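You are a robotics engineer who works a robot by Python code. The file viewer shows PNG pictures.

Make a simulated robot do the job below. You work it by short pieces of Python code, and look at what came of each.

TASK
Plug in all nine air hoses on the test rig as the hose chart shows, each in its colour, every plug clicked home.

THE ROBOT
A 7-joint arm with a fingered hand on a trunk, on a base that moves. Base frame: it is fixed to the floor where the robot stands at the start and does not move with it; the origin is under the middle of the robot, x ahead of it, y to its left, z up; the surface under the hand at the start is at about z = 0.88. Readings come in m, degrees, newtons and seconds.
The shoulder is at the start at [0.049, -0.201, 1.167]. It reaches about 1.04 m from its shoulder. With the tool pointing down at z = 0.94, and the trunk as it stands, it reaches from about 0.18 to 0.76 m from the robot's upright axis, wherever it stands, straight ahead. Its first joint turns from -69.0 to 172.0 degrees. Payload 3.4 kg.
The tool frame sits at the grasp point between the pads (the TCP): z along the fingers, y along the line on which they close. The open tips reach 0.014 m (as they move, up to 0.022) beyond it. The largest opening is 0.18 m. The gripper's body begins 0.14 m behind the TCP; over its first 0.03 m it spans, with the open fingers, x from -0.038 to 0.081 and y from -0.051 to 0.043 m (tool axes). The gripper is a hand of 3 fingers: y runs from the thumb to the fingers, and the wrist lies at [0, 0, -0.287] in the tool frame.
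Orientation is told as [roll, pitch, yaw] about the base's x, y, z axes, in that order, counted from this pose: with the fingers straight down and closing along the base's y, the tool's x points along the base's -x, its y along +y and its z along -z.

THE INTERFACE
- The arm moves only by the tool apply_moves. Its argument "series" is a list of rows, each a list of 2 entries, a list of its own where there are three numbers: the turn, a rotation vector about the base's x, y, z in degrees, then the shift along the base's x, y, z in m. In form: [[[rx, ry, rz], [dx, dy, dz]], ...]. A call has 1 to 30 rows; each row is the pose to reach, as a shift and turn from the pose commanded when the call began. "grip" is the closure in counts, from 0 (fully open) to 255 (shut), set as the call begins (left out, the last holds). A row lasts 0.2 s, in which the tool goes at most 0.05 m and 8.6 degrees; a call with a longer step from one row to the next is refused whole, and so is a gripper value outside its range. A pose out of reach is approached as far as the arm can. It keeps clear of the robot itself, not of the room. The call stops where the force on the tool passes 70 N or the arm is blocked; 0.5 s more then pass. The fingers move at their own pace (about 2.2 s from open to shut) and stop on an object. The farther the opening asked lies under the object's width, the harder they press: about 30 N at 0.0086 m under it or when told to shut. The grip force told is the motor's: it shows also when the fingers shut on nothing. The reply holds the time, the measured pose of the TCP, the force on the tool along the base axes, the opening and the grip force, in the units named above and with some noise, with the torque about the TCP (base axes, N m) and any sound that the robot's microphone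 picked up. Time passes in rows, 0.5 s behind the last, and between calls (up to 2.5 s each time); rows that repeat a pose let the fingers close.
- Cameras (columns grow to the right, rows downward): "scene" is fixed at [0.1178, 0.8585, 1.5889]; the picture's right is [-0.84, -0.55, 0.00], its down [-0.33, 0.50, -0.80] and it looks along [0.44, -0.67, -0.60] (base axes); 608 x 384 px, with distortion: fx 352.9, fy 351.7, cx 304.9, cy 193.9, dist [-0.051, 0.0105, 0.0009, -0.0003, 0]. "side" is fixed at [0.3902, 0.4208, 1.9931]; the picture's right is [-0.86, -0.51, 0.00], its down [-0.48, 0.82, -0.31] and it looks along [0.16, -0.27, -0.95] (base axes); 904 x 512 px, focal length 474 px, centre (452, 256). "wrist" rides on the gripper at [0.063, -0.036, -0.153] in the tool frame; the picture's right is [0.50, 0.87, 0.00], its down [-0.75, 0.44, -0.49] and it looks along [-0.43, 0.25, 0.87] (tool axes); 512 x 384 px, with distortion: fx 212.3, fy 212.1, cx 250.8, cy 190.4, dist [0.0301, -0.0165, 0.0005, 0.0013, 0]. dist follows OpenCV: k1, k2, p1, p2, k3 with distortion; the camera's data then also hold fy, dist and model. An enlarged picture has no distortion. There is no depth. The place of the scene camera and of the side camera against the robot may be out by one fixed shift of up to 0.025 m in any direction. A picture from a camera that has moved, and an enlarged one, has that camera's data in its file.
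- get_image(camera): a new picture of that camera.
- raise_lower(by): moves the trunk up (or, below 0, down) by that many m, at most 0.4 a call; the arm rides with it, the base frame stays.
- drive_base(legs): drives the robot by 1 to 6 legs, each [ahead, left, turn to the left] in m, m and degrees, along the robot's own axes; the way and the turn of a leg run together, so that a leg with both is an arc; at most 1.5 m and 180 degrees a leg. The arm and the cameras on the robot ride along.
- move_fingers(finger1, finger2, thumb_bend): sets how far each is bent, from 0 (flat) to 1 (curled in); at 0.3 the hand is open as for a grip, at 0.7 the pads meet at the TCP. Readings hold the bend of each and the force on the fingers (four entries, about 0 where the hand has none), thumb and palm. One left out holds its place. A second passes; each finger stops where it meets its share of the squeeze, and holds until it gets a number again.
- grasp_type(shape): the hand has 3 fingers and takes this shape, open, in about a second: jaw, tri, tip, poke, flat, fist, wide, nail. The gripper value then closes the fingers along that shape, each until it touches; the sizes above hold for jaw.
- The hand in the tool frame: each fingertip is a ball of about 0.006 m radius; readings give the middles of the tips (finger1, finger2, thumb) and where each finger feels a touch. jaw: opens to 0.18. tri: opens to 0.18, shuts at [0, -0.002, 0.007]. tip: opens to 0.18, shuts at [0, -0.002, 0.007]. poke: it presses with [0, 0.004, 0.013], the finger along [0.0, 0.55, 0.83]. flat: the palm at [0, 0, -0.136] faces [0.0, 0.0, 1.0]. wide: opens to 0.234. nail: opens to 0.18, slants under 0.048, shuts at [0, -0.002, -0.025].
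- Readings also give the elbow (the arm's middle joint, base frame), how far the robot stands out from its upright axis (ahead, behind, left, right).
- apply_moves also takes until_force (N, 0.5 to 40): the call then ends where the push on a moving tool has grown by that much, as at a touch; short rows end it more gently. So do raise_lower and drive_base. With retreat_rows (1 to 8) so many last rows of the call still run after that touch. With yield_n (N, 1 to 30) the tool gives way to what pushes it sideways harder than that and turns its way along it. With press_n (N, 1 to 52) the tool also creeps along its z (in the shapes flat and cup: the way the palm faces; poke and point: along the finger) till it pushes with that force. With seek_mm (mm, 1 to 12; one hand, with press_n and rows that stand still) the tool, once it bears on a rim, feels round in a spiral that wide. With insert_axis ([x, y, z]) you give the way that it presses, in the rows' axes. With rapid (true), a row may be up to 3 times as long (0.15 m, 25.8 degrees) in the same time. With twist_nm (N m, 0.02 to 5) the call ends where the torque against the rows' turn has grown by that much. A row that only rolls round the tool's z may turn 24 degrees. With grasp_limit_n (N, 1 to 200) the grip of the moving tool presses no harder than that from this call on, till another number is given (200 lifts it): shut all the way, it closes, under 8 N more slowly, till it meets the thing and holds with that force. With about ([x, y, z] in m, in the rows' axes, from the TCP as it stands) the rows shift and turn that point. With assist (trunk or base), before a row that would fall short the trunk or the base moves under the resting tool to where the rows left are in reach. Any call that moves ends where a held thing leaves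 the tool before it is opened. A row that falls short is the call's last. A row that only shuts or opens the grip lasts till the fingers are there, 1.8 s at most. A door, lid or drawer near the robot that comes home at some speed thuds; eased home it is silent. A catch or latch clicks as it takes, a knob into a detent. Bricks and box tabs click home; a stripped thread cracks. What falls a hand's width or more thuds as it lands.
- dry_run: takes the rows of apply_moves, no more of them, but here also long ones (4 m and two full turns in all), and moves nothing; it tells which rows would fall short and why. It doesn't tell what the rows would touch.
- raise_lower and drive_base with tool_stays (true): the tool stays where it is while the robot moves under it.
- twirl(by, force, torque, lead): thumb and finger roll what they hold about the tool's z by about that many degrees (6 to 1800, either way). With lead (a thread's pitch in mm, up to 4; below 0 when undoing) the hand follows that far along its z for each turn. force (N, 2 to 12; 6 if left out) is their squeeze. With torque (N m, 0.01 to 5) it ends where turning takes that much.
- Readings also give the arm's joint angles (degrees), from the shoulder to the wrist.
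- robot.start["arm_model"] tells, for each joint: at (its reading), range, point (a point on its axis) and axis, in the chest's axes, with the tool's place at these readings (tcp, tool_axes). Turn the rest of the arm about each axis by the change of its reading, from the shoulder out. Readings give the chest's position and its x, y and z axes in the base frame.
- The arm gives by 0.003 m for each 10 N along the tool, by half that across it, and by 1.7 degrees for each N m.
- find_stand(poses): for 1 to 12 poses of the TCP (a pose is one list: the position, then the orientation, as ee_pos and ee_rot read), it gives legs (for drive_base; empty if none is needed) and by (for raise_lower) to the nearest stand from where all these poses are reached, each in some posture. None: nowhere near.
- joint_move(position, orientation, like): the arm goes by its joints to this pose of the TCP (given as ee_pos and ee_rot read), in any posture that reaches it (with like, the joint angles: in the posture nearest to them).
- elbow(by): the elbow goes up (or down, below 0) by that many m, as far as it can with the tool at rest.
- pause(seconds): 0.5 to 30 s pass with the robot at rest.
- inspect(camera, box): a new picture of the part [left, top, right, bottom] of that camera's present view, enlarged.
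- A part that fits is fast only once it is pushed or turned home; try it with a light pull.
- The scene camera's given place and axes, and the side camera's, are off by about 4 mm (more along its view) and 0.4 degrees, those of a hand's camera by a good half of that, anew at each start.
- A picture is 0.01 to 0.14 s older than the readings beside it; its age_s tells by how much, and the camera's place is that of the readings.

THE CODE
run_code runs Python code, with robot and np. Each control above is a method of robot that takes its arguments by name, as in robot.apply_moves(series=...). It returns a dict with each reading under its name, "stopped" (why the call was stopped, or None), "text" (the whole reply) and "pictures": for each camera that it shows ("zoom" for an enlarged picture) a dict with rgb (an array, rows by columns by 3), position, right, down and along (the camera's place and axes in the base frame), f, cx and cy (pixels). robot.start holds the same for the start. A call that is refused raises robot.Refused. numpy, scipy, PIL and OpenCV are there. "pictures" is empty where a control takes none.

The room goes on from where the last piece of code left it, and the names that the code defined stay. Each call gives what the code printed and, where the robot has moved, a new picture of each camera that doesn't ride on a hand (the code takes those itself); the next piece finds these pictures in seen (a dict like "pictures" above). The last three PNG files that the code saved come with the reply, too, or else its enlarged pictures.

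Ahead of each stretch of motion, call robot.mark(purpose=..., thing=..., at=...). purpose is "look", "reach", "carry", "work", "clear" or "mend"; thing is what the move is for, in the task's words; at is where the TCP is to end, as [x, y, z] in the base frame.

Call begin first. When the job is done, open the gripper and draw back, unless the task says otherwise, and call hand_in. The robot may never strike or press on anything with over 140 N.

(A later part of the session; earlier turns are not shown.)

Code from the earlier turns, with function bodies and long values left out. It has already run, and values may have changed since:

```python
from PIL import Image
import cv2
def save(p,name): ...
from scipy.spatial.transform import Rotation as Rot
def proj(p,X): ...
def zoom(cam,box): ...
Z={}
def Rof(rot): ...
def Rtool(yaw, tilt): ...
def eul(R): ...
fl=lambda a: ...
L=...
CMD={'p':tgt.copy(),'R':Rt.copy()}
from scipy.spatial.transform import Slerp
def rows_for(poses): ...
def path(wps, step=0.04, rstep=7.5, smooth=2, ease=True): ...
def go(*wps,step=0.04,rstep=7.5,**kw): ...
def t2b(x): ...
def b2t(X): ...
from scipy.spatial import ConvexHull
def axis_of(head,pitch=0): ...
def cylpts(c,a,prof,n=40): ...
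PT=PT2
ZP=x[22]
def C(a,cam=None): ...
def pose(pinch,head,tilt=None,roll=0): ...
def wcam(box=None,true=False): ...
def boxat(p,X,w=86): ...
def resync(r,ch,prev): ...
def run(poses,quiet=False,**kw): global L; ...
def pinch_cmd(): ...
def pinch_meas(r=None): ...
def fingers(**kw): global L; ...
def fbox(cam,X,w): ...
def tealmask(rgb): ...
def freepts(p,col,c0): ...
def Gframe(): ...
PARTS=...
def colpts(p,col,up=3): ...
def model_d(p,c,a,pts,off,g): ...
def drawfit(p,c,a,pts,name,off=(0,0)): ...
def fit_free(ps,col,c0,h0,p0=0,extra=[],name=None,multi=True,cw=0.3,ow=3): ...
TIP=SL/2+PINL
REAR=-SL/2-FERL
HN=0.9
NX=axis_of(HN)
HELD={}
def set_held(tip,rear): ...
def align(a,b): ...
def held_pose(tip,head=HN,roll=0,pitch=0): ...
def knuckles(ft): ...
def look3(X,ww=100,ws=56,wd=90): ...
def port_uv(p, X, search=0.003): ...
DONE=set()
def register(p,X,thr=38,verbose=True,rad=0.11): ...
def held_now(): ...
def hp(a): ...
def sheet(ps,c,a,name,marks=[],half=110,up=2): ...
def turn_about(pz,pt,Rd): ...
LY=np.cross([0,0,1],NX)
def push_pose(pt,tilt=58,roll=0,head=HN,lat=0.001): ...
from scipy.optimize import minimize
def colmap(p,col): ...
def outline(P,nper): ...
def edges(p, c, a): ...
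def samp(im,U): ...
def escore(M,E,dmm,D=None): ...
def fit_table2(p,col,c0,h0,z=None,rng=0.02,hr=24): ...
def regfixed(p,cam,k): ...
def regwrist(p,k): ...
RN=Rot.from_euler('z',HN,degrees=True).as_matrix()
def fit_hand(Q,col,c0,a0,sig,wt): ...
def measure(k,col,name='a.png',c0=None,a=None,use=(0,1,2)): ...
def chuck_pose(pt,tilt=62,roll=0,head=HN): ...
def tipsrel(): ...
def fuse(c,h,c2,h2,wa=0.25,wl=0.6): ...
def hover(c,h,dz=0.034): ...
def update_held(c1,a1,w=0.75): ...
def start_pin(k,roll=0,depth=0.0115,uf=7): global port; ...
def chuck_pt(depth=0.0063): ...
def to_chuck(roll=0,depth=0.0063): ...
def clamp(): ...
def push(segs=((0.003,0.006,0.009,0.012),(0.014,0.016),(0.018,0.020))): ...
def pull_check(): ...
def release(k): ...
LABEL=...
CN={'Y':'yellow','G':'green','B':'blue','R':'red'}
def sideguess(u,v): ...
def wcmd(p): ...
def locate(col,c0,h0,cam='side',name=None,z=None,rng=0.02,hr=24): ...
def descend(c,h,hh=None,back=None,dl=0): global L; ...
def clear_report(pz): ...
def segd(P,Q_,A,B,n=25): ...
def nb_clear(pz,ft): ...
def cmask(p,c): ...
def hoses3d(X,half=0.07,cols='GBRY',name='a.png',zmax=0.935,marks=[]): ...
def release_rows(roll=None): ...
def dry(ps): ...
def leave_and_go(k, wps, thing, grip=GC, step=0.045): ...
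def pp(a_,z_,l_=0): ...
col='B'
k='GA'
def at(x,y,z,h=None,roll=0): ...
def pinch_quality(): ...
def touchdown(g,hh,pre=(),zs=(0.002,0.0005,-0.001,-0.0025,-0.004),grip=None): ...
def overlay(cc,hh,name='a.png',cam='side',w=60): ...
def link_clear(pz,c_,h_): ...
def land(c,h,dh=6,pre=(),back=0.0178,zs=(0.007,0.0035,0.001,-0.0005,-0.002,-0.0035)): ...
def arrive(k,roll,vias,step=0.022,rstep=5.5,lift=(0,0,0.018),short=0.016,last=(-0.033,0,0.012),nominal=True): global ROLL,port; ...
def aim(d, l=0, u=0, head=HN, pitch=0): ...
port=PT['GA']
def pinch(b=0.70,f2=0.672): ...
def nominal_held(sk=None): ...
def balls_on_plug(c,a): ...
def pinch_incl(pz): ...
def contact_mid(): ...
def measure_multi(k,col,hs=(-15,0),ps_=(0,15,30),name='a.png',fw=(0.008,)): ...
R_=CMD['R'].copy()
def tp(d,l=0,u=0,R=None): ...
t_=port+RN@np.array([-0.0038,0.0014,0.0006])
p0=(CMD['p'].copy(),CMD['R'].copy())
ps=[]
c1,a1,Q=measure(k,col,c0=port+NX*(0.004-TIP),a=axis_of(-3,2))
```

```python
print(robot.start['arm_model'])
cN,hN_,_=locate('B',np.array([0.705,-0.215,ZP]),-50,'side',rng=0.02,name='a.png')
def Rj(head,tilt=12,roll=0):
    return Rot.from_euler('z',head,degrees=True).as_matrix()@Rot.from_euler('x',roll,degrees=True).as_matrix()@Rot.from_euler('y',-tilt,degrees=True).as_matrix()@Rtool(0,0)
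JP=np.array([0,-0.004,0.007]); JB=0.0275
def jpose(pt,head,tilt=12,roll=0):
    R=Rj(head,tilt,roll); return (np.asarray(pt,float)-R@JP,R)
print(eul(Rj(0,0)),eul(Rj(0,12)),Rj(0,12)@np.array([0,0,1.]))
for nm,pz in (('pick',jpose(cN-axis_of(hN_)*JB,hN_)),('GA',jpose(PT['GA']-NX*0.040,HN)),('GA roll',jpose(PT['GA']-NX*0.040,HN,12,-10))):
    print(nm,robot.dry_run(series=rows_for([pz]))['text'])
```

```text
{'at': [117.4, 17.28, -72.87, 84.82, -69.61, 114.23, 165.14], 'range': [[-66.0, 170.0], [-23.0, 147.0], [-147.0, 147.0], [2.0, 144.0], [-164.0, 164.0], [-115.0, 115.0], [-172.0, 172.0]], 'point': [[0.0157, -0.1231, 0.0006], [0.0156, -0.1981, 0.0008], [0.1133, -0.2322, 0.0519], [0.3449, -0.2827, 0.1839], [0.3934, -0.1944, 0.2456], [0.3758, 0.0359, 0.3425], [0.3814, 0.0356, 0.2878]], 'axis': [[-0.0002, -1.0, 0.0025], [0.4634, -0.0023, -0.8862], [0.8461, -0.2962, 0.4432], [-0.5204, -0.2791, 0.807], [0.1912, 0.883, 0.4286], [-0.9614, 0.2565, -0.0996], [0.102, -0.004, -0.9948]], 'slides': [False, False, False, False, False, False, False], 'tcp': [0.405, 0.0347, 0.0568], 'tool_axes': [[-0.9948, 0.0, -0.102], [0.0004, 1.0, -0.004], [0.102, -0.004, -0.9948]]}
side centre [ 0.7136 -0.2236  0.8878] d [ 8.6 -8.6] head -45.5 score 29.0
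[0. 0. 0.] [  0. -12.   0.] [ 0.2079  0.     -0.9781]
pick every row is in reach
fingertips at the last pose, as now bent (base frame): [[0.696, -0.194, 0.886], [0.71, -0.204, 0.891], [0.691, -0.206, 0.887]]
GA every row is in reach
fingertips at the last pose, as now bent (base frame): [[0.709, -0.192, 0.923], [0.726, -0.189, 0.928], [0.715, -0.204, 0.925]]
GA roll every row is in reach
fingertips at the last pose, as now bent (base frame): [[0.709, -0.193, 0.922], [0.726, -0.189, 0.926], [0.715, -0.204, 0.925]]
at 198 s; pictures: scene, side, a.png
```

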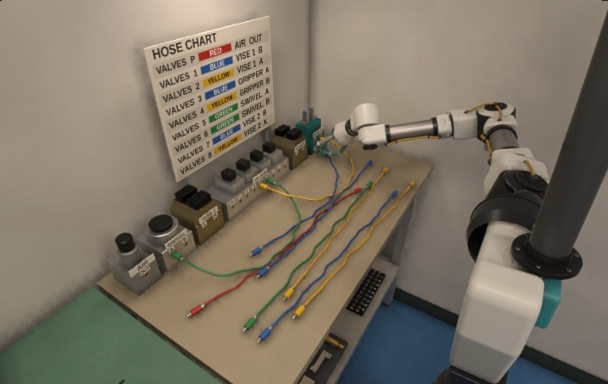

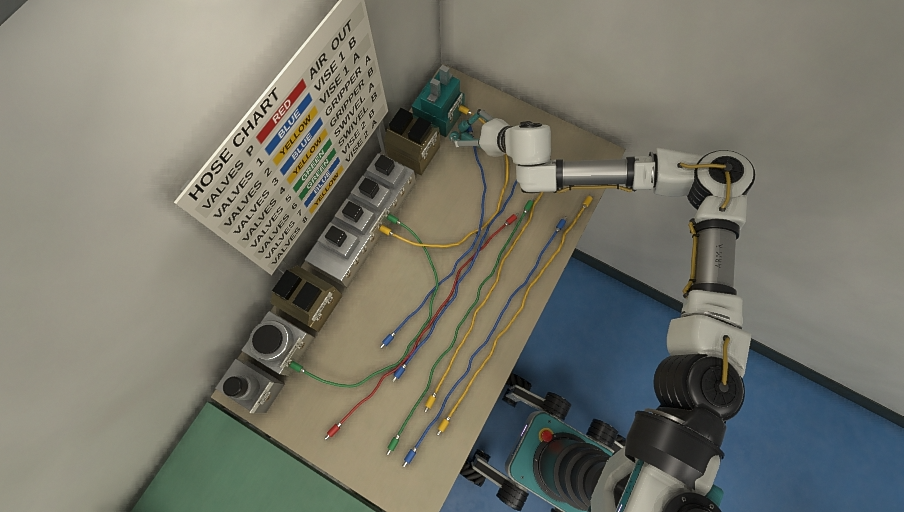

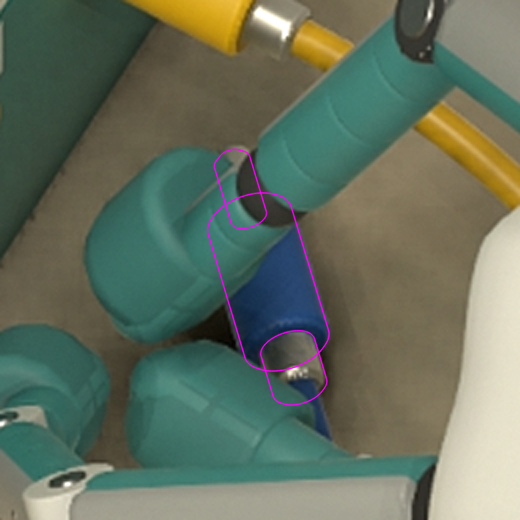

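```python
JO=221
def ftr(r): return [[0.866*r,0.5*r,0.007],[-0.866*r,0.5*r,0.007],[0,-r,0.007]]
def face_gap(pz,ft,k):
    # smallest gap between finger links and the face plane of port k, below z=0.975 / above it
    K=pz[0]+knuckles(ft)@pz[1].T; P=np.vstack([f[i]+(f[i+1]-f[i])*np.linspace(0,1,12)[:,None] for f in K for i in range(3)])
    d=-(P-PT[k])@NX*1000-7.5; lo=P[:,2]<0.977
    nb=min([np.min([segd(p,p+1e-6,PT[j],PT[j]-NX*0.033,2) for p in P[::2]])*1000-14 for j in DONE])
    return round(d[lo].min(),1),round(d[~lo].min(),1),round(nb,1),round((P[:,2].min()-0.8815)*1000,1)
c,h=cN,hN_; g=c-axis_of(h)*JB; g[2]=0.8875
hv=jpose(g-axis_of(h)*0.004+[0,0,0.024],h,10)
p0=(CMD['p'].copy(),CMD['R'].copy())
mid=((p0[0]+hv[0])/2+[-0.014,0.003,0.008],Slerp([0,1],Rot.from_matrix([p0[1],hv[1]]))(0.45).as_matrix())
ps=path([mid,hv],step=0.02,rstep=7.8)
print([face_gap(p,ftr(0.018),'GA') for p in ps]); print('pick',face_gap(jpose(g,h,10),ftr(0.018),'GA'))
for t in (8,12,16): print(t,face_gap(jpose(PT['GA']+NX*(0.006-0.0517),HN,t),ftr(0.0118),'GA'))
print(dry(ps))
```

```text
[(np.float64(22.6), np.float64(50.9), np.float64(20.7), np.float64(19.3)), (np.float64(25.9), np.float64(43.2), np.float64(21.6), np.float64(21.1)), (np.float64(26.0), np.float64(38.5), np.float64(23.8), np.float64(23.1)), (np.float64(26.2), np.float64(34.9), np.float64(27.2), np.float64(25.2)), (np.float64(26.7), np.float64(32.3), np.float64(31.2), np.float64(27.4)), (np.float64(25.7), np.float64(29.4), np.float64(34.2), np.float64(28.6)), (np.float64(22.4), np.float64(24.4), np.float64(35.0), np.float64(28.4)), (np.float64(19.3), np.float64(19.6), np.float64(35.8), np.float64(28.1)), (np.float64(15.7), np.float64(14.5), np.float64(36.8), np.float64(27.8)), (np.float64(12.7), np.float64(10.1), np.float64(34.9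), np.float64(27.6)), (np.float64(9.8), np.float64(6.7), np.float64(30.9), np.float64(27.4)), (np.float64(8.5), np.float64(4.9), np.float64(27.7), np.float64(27.3)), (np.float64(8.1), np.float64(4.3), np.float64(26.1), np.float64(27.3))]
pick (np.float64(1.5), np.float64(4.3), np.float64(21.1), np.float64(3.3))
8 (np.float64(3.9), np.float64(-1.3), np.float64(14.7), np.float64(42.1))
12 (np.float64(7.8), np.float64(4.6), np.float64(15.3), np.float64(41.4))
16 (np.float64(11.2), np.float64(10.7), np.float64(15.8), np.float64(40.7))
True
at 198 s; pictures: scene, side
```

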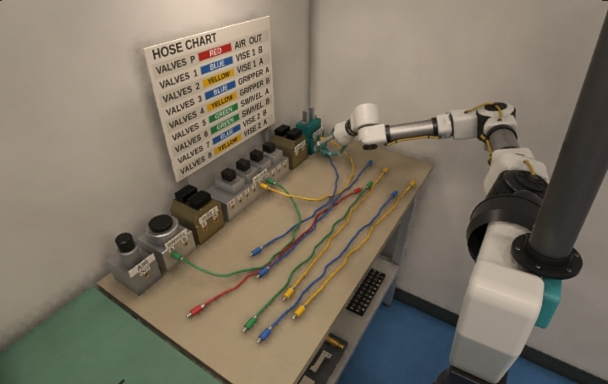

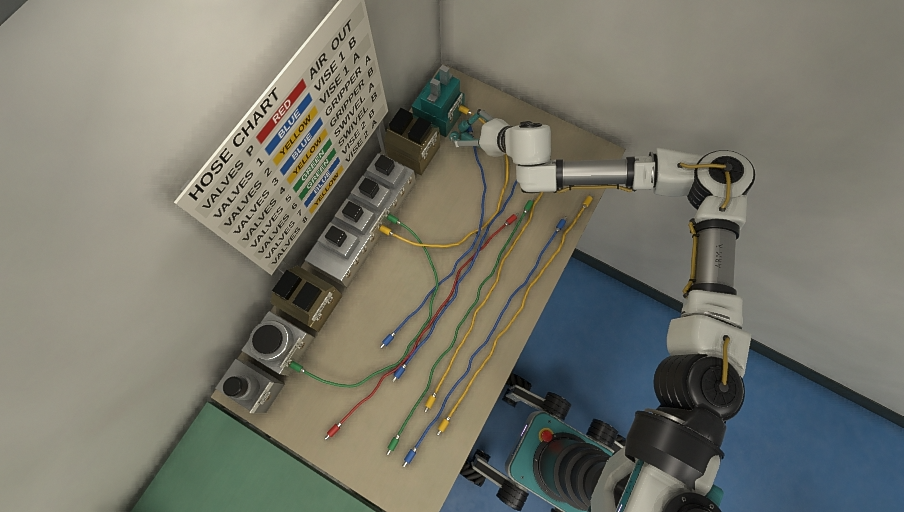

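```python
JO=231; JB=0.0295; JT=10
g=c-axis_of(h)*JB; g[2]=0.8885
hv=jpose(g-axis_of(h)*0.003+[0,0,0.020],h,JT)
mid=((p0[0]+hv[0])/2+[-0.014,0.003,0.008],Slerp([0,1],Rot.from_matrix([p0[1],hv[1]]))(0.45).as_matrix())
ps=path([mid,hv],step=0.02,rstep=7.8)
print('pick',face_gap(jpose(g,h,JT),ftr(0.0145),'GA'))
robot.mark(purpose='mend',thing='blue hose plug',at=fl(jpose(g,h,JT)[0]))
if dry(ps):
    r=run(ps,grip=JO); print(r['elbow'])
    c2,h2,pw=locate('B',c,h,'wrist',rng=0.005,hr=8,name='a.png'); save(wcam(),'b.png')
    c4,h4,_=locate('B',c,h,'side',rng=0.005,hr=8,name='c.png')
```

```text
pick (np.float64(4.0), np.float64(6.7), np.float64(23.2), np.float64(4.8))
t: 201.2; ee_pos: [0.6925, -0.1966, 0.9171]; ee_rot: [-0.1, -10.0, -45.3]; force: [0.0, -0.6, -0.4]; ft_torque: [-0.02, -0.02, -0.02]; width: 0.0166; grasp_force: 0.1; bend: [0.66, 0.66, 0.66]; finger forces: [0.0, 0.0, 0.0, 0.0, 0.0, 0.1]; fingertips: [[0.0131, 0.007, 0.0075], [-0.0136, 0.007, 0.0077], [0.0003, -0.0151, 0.0069]]; joint angles: [105.5, 58.4, -102.7, 70.5, 87.3, -82.5, -32.2]
   >> joints allow a turn about the tool's z of: [200.0, -130.0]
[0.2864, -0.1288, 1.2044]
wrist centre [ 0.7156 -0.2255  0.8878] d [ 2. -2.] head -46.4 score 40.7
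side centre [ 0.708  -0.2104  0.8878] d [-5.5 13.2] head -31.3 score 3.5
at 201 s; pictures: scene, side, a.png, b.png, c.png
```

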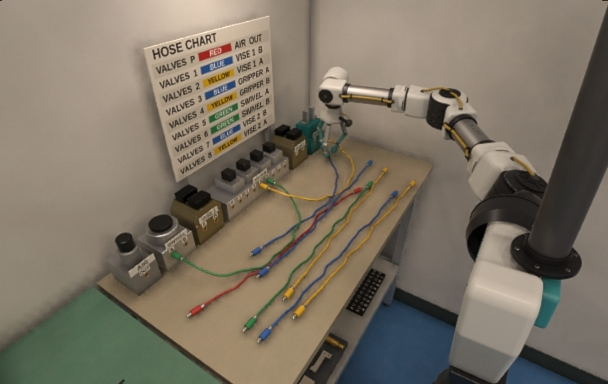

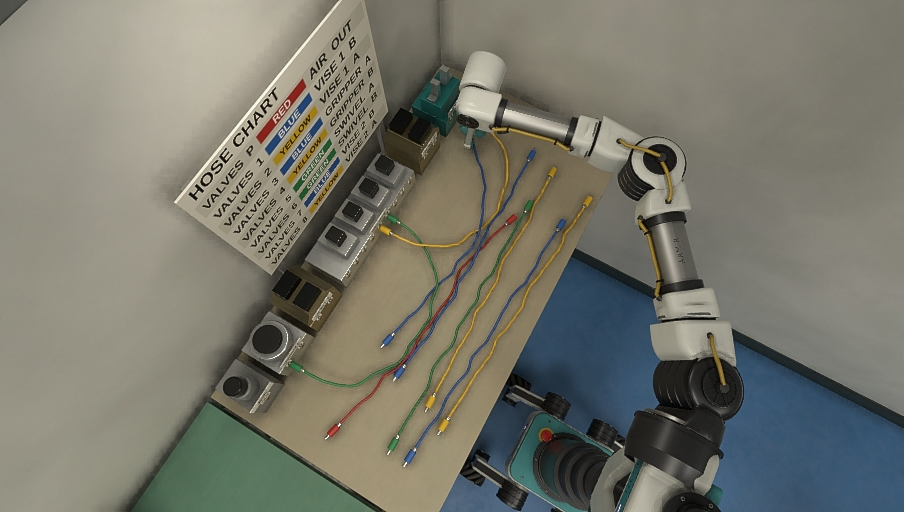

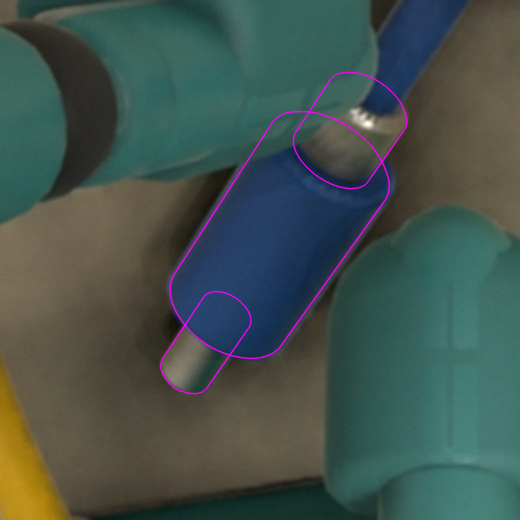

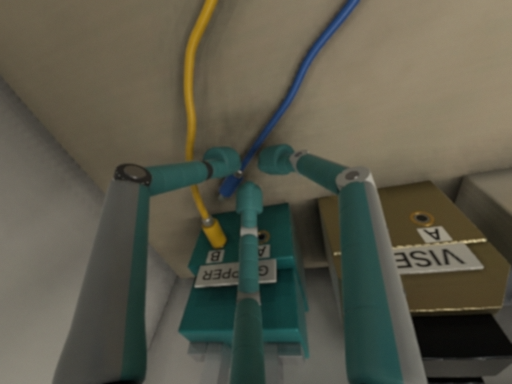

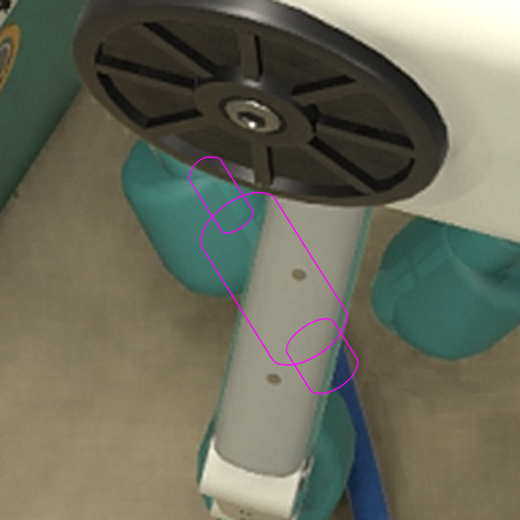

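```python
def jpt(): return CMD['p']+CMD['R']@JP
def tipz():
    return np.round(((np.array(L['ee_pos'])+np.array(L['fingertips'])@Rof(L['ee_rot']).T)[:,2]-0.8815)*1000,1)
def jland(c,h,pre=True,tilt=None,roll=0,zs=(0.004,0.0015,0,-0.0015,-0.003),dl=0):
    tilt=JT if tilt is None else tilt
    g=c-axis_of(h)*JB+axis_of(h+90)*dl; g[2]=0.8890; d=jpt()-g
    ps=[jpose(g+d*[0.3,0.3,0]+[0,0,max(0.013,d[2]*0.6)],h,tilt,roll),jpose(g+[0,0,0.008],h,tilt,roll)] if pre else []
    r=run(ps+[jpose(g+[0,0,dz],h,tilt,roll) for dz in zs],until_force=2.0,quiet=True)
    print('down: cmd z %.4f'%jpt()[2],'tip heights',tipz(),'fingers',L['finger forces'],'force',L['force'],L.get('touch'),bool(L['stopped']))
    return jpt()[2]<0.8915
def woverlay(cc,a,name='a.png',w=110):
    pz=wcmd(wcam(boxat(wcmd(wcam()),cc-a*0.015,w))); im=np.clip(np.asarray(pz['rgb']).astype(float)*1.3,0,255).astype(np.uint8)
    for X in CMD['p']+np.array(L['fingertips'])@CMD['R'].T:
        u,v=proj(pz,X); rr=0.006*pz['f']/np.linalg.norm(X-pz['position']); cv2.circle(im,(int(u),int(v)),int(rr),(0,255,255),1)
    for pr in PARTS[:3]:
        P=proj(pz,cylpts(cc,a,pr,n=60)); P=P[ConvexHull(P).vertices]; cv2.polylines(im,[np.int32(P*16)],True,(255,0,255),1,cv2.LINE_AA,4)
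    Image.fromarray(cv2.resize(im,None,fx=1.6,fy=1.6,interpolation=cv2.INTER_CUBIC)).save(name)
cf=c+(c2-c)*0.7; hf=(h+h2)/2
ok=jland(cf,hf)
woverlay(cf,axis_of(hf)); overlay(cf,hf,'b.png','scene',40)
```

```text
down: cmd z 0.8904 tip heights [ 6.1 10.6  9. ] fingers [0.4, 0.0, 0.0, 0.1, 0.0, 0.1] force [-0.2, -0.1, 0.2] [[0.0137, 0.003, 0.0144], None, None] True
at 203 s; pictures: scene, side, a.png, b.png
```

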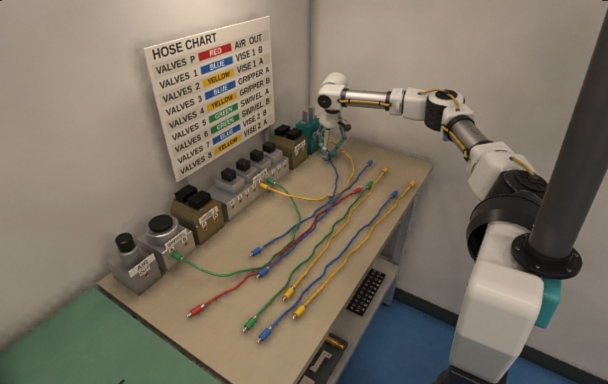

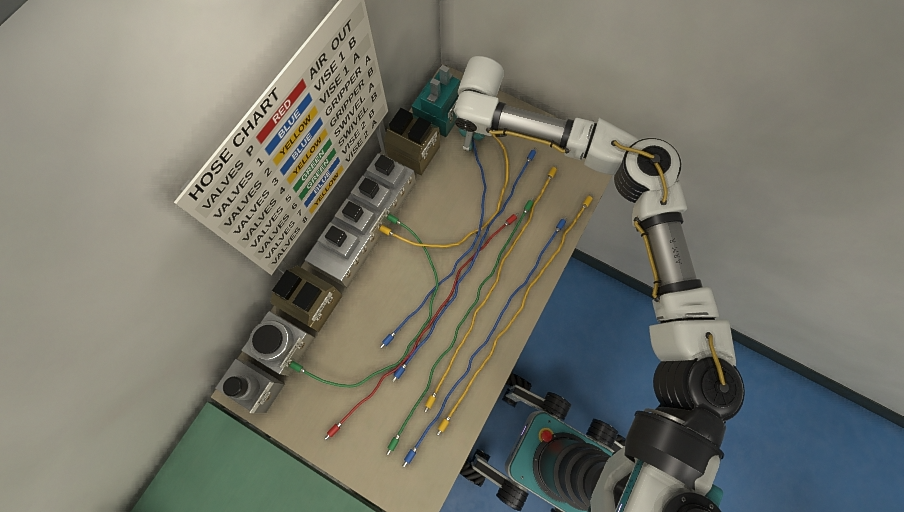

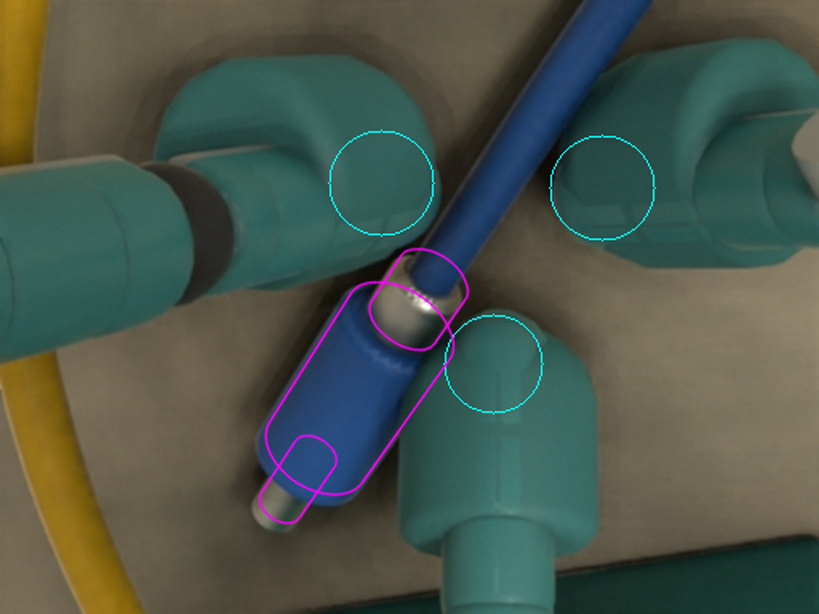

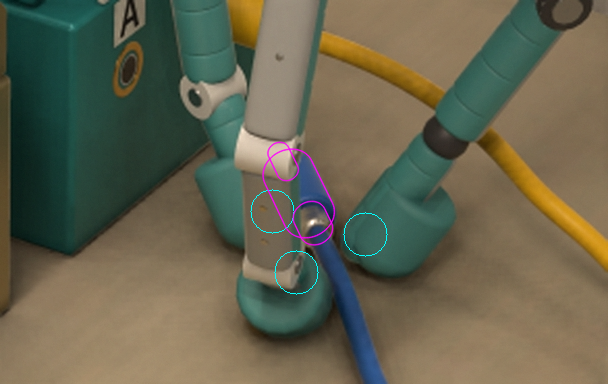

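```python
g=jpt()+axis_of(hf)*0.0012+[0,0,-0.0018]
r=run([jpose(g,hf,JT-1,5)],quiet=True); print(tipz(),L['finger forces'],L['force'])
def jclose(lim=7,n=3):
    p0=(CMD['p'].copy(),CMD['R'].copy())
    r=run([p0]*n,grip=255,grasp_limit_n=lim); print('tip heights',tipz())
    return r
r=jclose()
cf=cf+axis_of(hf)*0.0013
woverlay(cf,axis_of(hf)); overlay(cf,hf,'b.png','scene',40)
```

```text
[ 5.8 10.   6.2] [1.2, 0.0, 0.1, 0.1, 1.2, 0.0] [-1.2, -0.9, 3.0]
t: 205.7; ee_pos: [0.6967, -0.2037, 0.8961]; ee_rot: [4.9, -9.3, -46.6]; force: [-1.1, -0.7, 2.2]; ft_torque: [-0.04, 0.03, -0.01]; width: 0.0028; grasp_force: 7.3; bend: [0.69, 0.7, 0.69]; finger forces: [0.2, 0.9, 0.0, 0.1, 2.7, 0.1]; fingertips: [[0.0079, 0.0041, 0.007], [-0.0029, 0.0056, 0.0067], [0.0, -0.0091, 0.008]]; joint angles: [103.6, 60.0, -102.4, 68.9, 90.5, -77.2, -34.4]
   >> mean force: [-0.56, 0.31, 3.68] | touch: [-, [-0.0079, 0.0034, 0.0078], [0.0043, -0.0099, 0.0148]] | joints allow a turn about the tool's z of: [200.0, -130.0]
tip heights [6.8 9.  6. ]
at 206 s; pictures: scene, side, a.png, b.png
```

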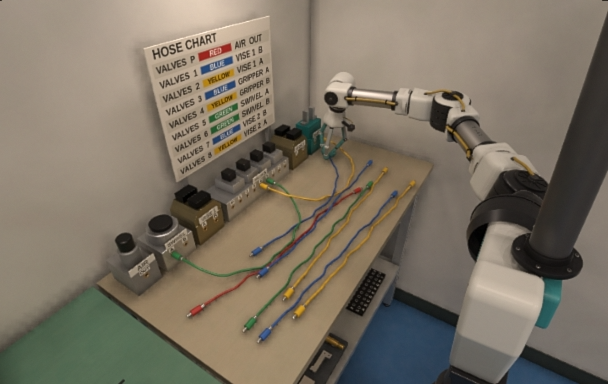

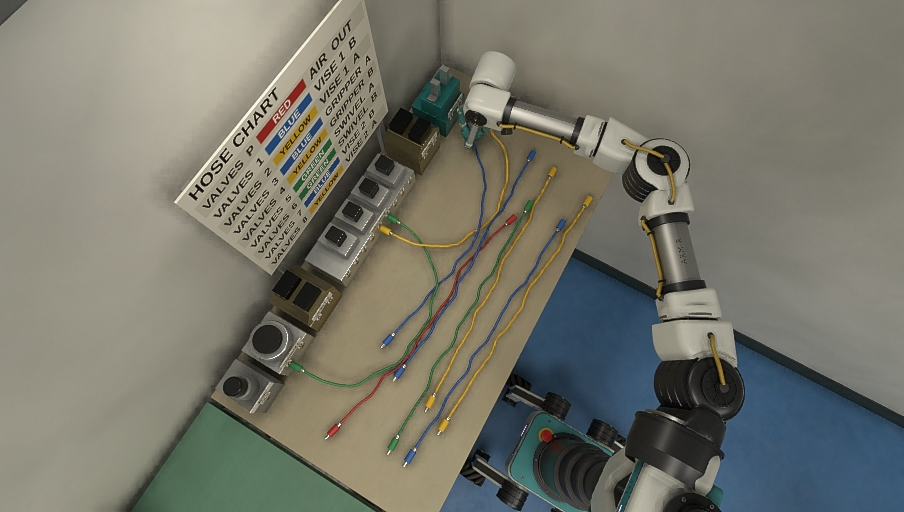

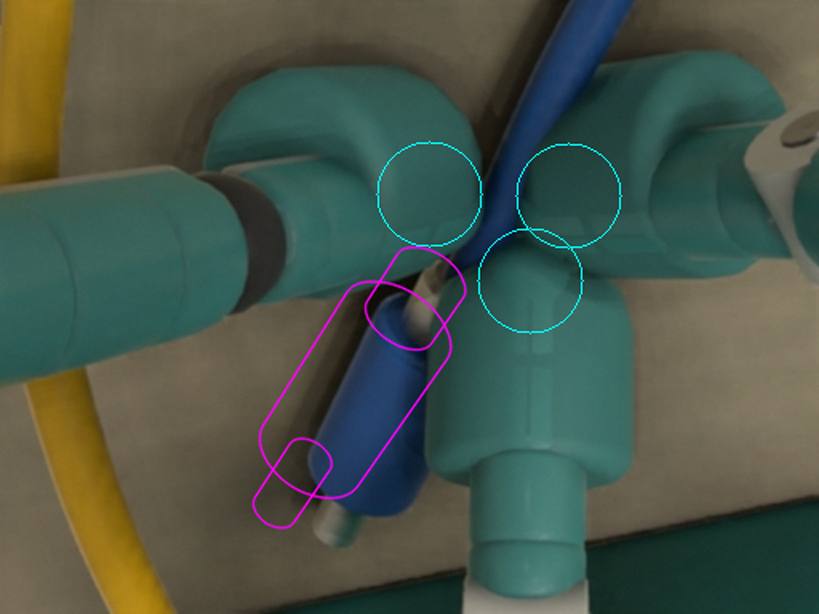

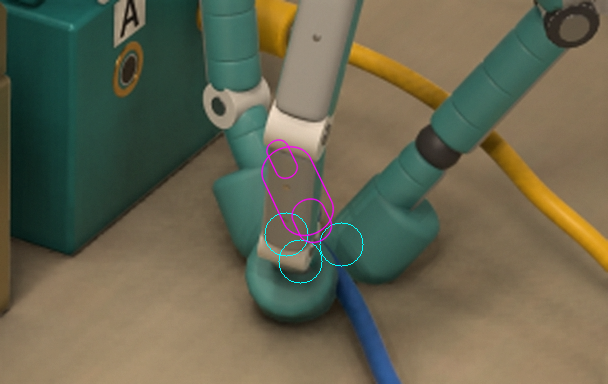

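```python
robot.mark(purpose='carry',thing='blue hose plug to GRIPPER A',at=fl(jpose(port-NX*0.046,HN)[0]))
g0=jpt()
r=run([jpose(g0+[0,0,0.004],hf,JT-1,5),jpose(g0+[-0.002,0.001,0.013],hf+1,JT,4),jpose(g0+[-0.006,0.003,0.024],hf+5,JT+1,2),jpose(g0+[-0.009,0.004,0.031],hf+10,JT+2,0)])
def jmeasure(k,col,c0,a0,name='a.png',use=(0,1),ww=110):
    Z['wN']=wcam(boxat(C(wcam()),(c0+PT[k])/2 if np.linalg.norm(c0-PT[k])<0.06 else c0,ww)); Z['scN']=zoom('scene',fbox('scene',(c0+PT[k])/2,50)); Z['sdN']=zoom('side',fbox('side',(c0+PT[k])/2,80))
    save(Z['wN'],'b.png'); save(Z['scN'],'c.png')
    return measure(k,col,name,c0=c0,a=a0,use=use)
a0=axis_of(hf+20,-5); c1,a1,Q=jmeasure(k,col,jpt()+a0*0.031,a0)
```

```text
t: 206.9; ee_pos: [0.6884, -0.1947, 0.926]; ee_rot: [0.0, -12.1, -36.1]; force: [0.3, 0.5, -0.7]; ft_torque: [0.02, -0.01, -0.01]; width: 0.0023; grasp_force: 3.0; bend: [0.69, 0.7, 0.69]; finger forces: [0.0, 0.5, 0.1, 0.0, 0.0, 0.1]; fingertips: [[0.008, 0.0049, 0.0079], [-0.0029, 0.0056, 0.0067], [-0.0002, -0.0107, 0.0073]]; joint angles: [106.6, 61.5, -102.4, 75.4, 86.1, -81.2, -39.5]
   >> touch: [-, [-0.0072, 0.0027, 0.0093], -] | joints allow a turn about the tool's z of: [210.0, -130.0]
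  wrist reg GA 2.3 -0.0 (14)
tip from port (in,left,up) [-15.8 -23.7  -7.7] rear [-54.5  -2.3 -15.3] head -28.0 pitch 9.7 scores [24.8, 0.2]
at 207 s; pictures: scene, side, b.png, c.png, a.png
```

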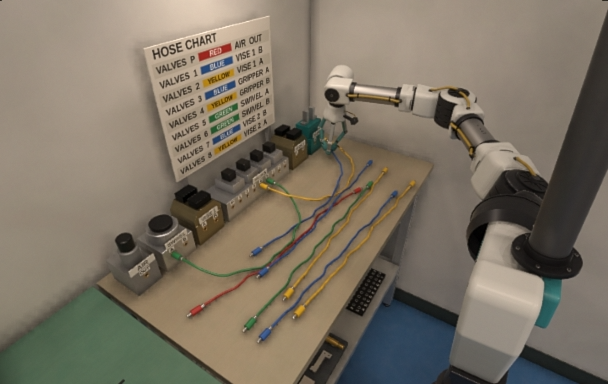

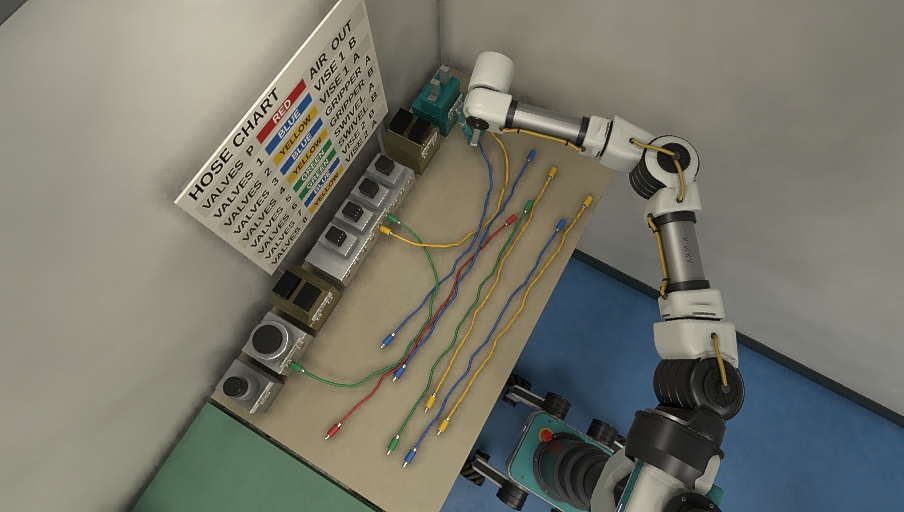

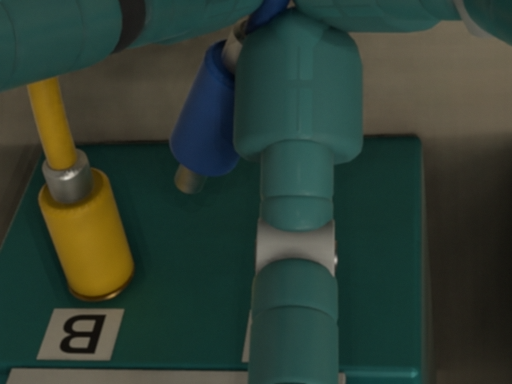

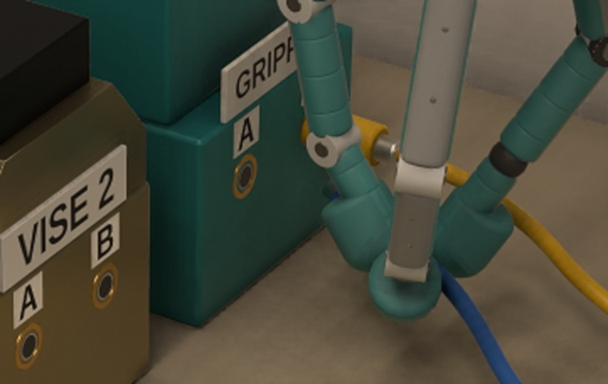

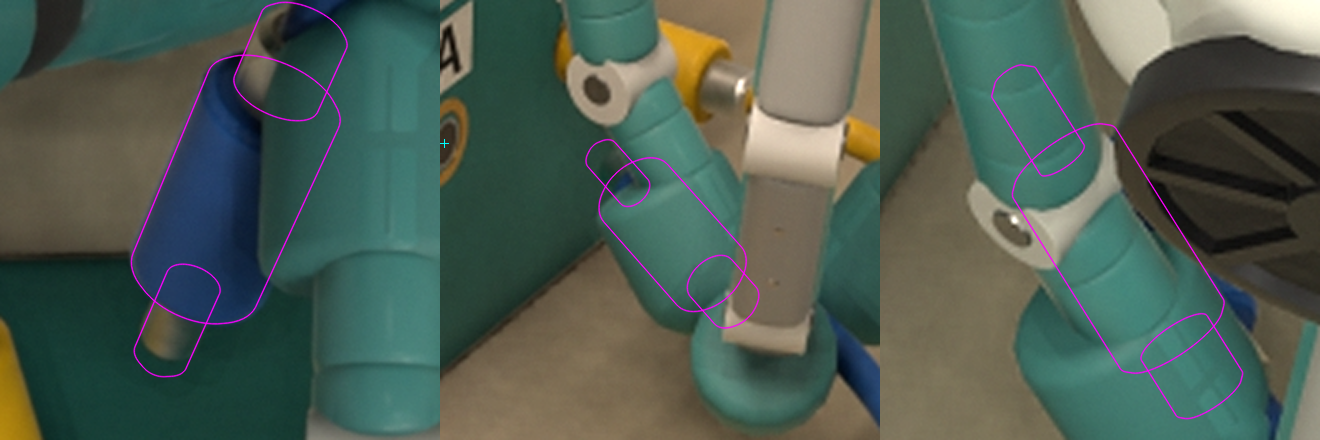

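```python
def jfit(Q,col,starts,sig,wt,zprior=0.0075,zs=0.0012):
    Ms=[colmap(p,col) for p in Q]; out=[]
    for c0,a0 in starts:
        h0,p0_=hp(a0)
        def cost(x,dmm,free):
            c=c0+x[:3]/1000; a=axis_of(h0+x[3]*3,p0_+x[4]*3); tot=0
            for i,p in enumerate(Q):
                E=edges(p,c,a)
                if free:
                    gr=np.linspace(-2,2,9)*sig[i]; G=np.array(np.meshgrid(gr,gr)).reshape(2,-1).T
                    s=wt[i]*escore(Ms[i],E,dmm,G*E[3])-1.0*(G**2).sum(1)/sig[i]**2; tot+=np.log(np.exp((s-s.max())*2).sum())/2+s.max()
                else: tot+=wt[i]*escore(Ms[i],E,dmm)[0]
            pr=0 if zprior is None else ((b2t(c+a*(REAR-0.003))[2]-zprior)/zs)**2
            return -tot+0.01*(x**2).sum()+pr
        x=np.zeros(5)
        for dmm,free,st in ((3.0,False,2.0),(1.6,False,1.0),(0.8,True,0.6),(0.8,True,0.4)):
            s=minimize(cost,x,args=(dmm,free),method='Nelder-Mead',options=dict(initial_simplex=np.vstack([x,x+np.eye(5)*st]),xatol=0.04,fatol=0.01,maxfev=260)); x=s.x
        c=c0+x[:3]/1000; a=axis_of(h0+x[3]*3,p0_+x[4]*3)
        out.append((s.fun,c,a,[round(float(escore(M,edges(p,c,a),0.8)[0]),1) for M,p in zip(Ms,Q)]))
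    out.sort(key=lambda o:o[0]); return out
def show(out,k,n=3):
    for f_,c,a,sc in out[:n]: print('%.1f'%-f_,'tip',np.round((c+a*TIP-PT[k])@RN*1000,1),'rear',np.round((c+a*REAR-PT[k])@RN*1000,1),'head %.1f pitch %.1f'%hp(a),sc,'| rear in tool',np.round(b2t(c+a*REAR)*1000,1))
Q[0]=wcmd(Z['wN'])
rear=t2b(np.array([-0.009,-0.002,0.0075]))
out=jfit(Q,col,[(rear-axis_of(-28,p_)*REAR,axis_of(-28,p_)) for p_ in (-12,-3,6)],[0.5,0.8,0.8],[2,1,1]); show(out,k)
_,c1,a1,_=out[0]; sheet(Q,c1,a1,'a.png',[PT[k]])
```

```text
52.6 tip [-21.  -22.3  -4.1] rear [-60.4  -0.9  -5.8] head -27.7 pitch 2.2 [21.9, 0.1, 0.5] | rear in tool [-6.8 -0.4  8.8]
52.6 tip [-21.1 -22.3  -4.1] rear [-60.5  -0.8  -5.7] head -27.7 pitch 2.1 [21.7, 0.1, 0.3] | rear in tool [-6.7 -0.4  8.7]
52.4 tip [-20.9 -22.3  -4.2] rear [-60.3  -0.9  -5.8] head -27.7 pitch 2.1 [21.7, 0.1, 0.5] | rear in tool [-6.8 -0.4  8.8]
at 207 s; pictures: a.png
```

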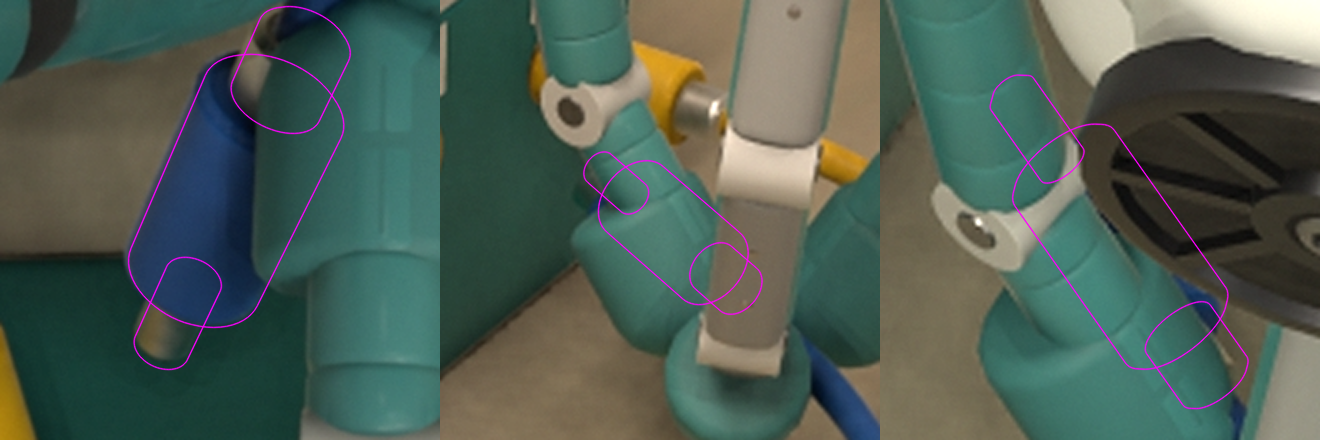

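```python
set_held(c1+a1*TIP,c1+a1*REAR)
def jaim(tip,head=HN,pitch=0):
    a=CMD['R']@HELD['a']; h0,p0_=hp(a)
    R=Rot.from_euler('z',head,degrees=True).as_matrix()@Rot.from_euler('y',-(pitch-p0_),degrees=True).as_matrix()@Rot.from_euler('z',-h0,degrees=True).as_matrix()@CMD['R']
    return (np.asarray(tip,float)-R@HELD['tip'],R)
def jmeasure(k,col,c0=None,a0=None,name='a.png',dp=(0,),zprior=0.008,zs=0.002):
    if c0 is None: tip,a0=held_now(); c0=tip-a0*TIP
    X=c0+a0*0.012
    Z['wN']=wcam(boxat(C(wcam()),X,110)); Z['scN']=zoom('scene',fbox('scene',X,50)); Z['sdN']=zoom('side',fbox('side',X,80))
    save(Z['wN'],'b.png'); save(Z['scN'],'c.png')
    qw,ok=regwrist(C('wN'),k)
    if not ok: qw=wcmd(Z['wN'])
    Q=[qw,regfixed(C('scN'),'scene',k),regfixed(C('sdN'),'side',k)]; h0,p0_=hp(a0); rear=c0+a0*REAR
    out=jfit(Q,col,[(rear-axis_of(h0,p0_+d)*REAR,axis_of(h0,p0_+d)) for d in dp],[0.3 if ok else 0.9,0.35,0.35],[2,1.5,1.5],zprior,zs); show(out,k,2)
    _,c,a,_=out[0]; sheet(Q,c,a,name,[PT[k]]); return c,a,Q
print('gap at 6 mm',face_gap(jaim(port+NX*0.006,HN,2),L['fingertips'],k))
ps=path([jaim(port+[-0.017,-0.009,-0.001],-13,2),jaim(port-NX*0.011,HN,2)],step=0.008,rstep=6)
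if dry(ps):
    r=run(ps); c1,a1,Q=jmeasure(k,col,dp=(-5,0,5))
```

```text
len 44.9 head -27.7 pitch 2.2 | in hand: tip [ 42.1 -20.1  35.6] skew -26.8 nose 36.4
gap at 6 mm (np.float64(8.4), np.float64(3.0), np.float64(16.2), np.float64(39.9))
t: 208.9; ee_pos: [0.6906, -0.1981, 0.9301]; ee_rot: [-0.3, -12.0, -7.3]; force: [0.4, -0.4, -0.2]; ft_torque: [0.02, 0.0, 0.0]; width: 0.0022; grasp_force: 3.2; bend: [0.69, 0.7, 0.69]; finger forces: [0.0, 0.2, 0.0, 0.0, 0.0, 0.1]; fingertips: [[0.008, 0.0049, 0.0079], [-0.0029, 0.0056, 0.0067], [-0.0002, -0.0107, 0.0073]]; joint angles: [106.8, 62.5, -101.1, 72.3, 91.2, -79.3, -72.8]
   >> joints allow a turn about the tool's z of: [240.0, -90.0]
  wrist reg GA -2.3 -0.4 (68)
69.0 tip [-9.4 -0.1 -3.2] rear [-54.3   0.3  -4.4] head 0.4 pitch 1.4 [13.9, 14.6, 12.0] | rear in tool [-7.7  0.1 11.8]
68.9 tip [-9.4 -0.1 -3.2] rear [-54.3   0.3  -4.4] head 0.5 pitch 1.5 [13.9, 14.7, 12.0] | rear in tool [-7.7  0.1 11.9]
at 209 s; pictures: scene, side, b.png, c.png, a.png
```

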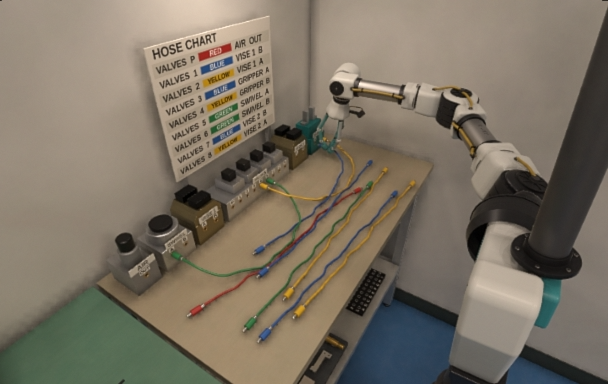

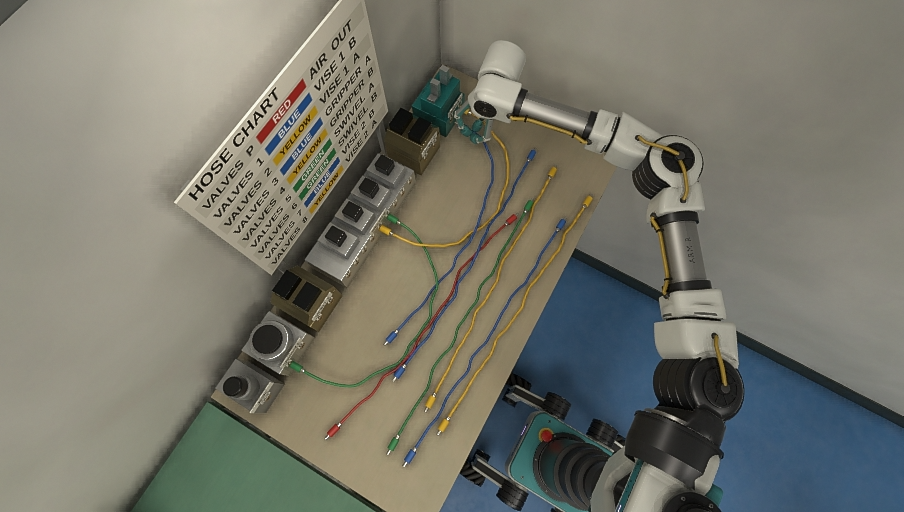

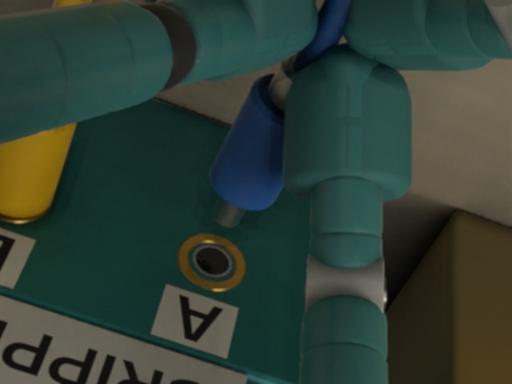

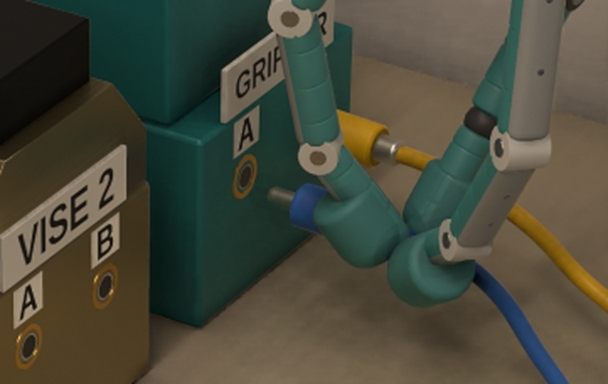

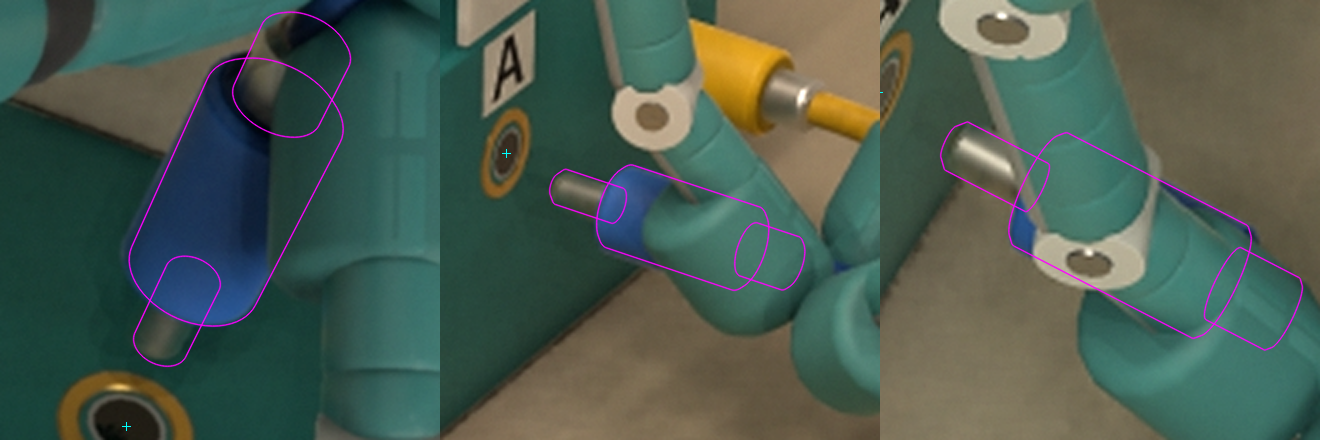

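```python
set_held(c1+a1*TIP,c1+a1*REAR)
def jstart(k,depth=0.0100,uf=7,pitch=1.0):
    port=PT[k]; d0=(held_now()[0]-port)@NX
    robot.mark(purpose='work',thing=CN[col]+' hose plug into '+LABEL[k],at=fl(jaim(port+NX*depth,HN,pitch)[0]))
    ds=[d for d in (-0.011,-0.006,-0.003,0.0005,0.004,0.007) if d>d0+0.002]+[depth]
    r=run([jaim(port+NX*d,HN,pitch) for d in ds],until_force=uf); tipsrel()
    return jmeasure(k,col,c0=port+NX*(0.0055-TIP),a0=axis_of(HN,1),zs=0.005)
c1,a1,Q=jstart(k)
```

```text
len 44.9 head 0.4 pitch 1.4 | in hand: tip [ 45.3 -20.4  33.9] skew -27.1 nose 35.7
t: 210.8; ee_pos: [0.7079, -0.1986, 0.9348]; ee_rot: [-0.1, -11.4, -6.7]; force: [-5.2, 0.5, 0.2]; ft_torque: [-0.04, 0.02, -0.02]; width: 0.0025; grasp_force: 7.5; bend: [0.69, 0.71, 0.69]; finger forces: [0.0, 1.2, 0.0, 0.1, 0.0, 0.1]; fingertips: [[0.008, 0.0049, 0.0079], [-0.0022, 0.0051, 0.0062], [-0.0002, -0.0107, 0.0073]]; joint angles: [105.9, 58.5, -100.3, 65.5, 92.3, -80.1, -76.1]
   >> touch: [-, [-0.0061, 0.0026, 0.0081], -] | joints allow a turn about the tool's z of: [250.0, -90.0]
tips [[-52.1, 7.8, 0.4], [-42.5, 6.7, 4.1], [-46.3, -8.7, 2.6]] lag [-1.8  0.8  0.4]
  wrist reg GA -1.9 0.3 (17)
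41.2 tip [6.3 3.  1.7] rear [-38.3  -1.4  -0.9] head 6.6 pitch 3.3 [1.3, 15.3, 6.6] | rear in tool [-4.5 -1.8 11.3]
at 211 s; pictures: scene, side, b.png, c.png, a.png
```

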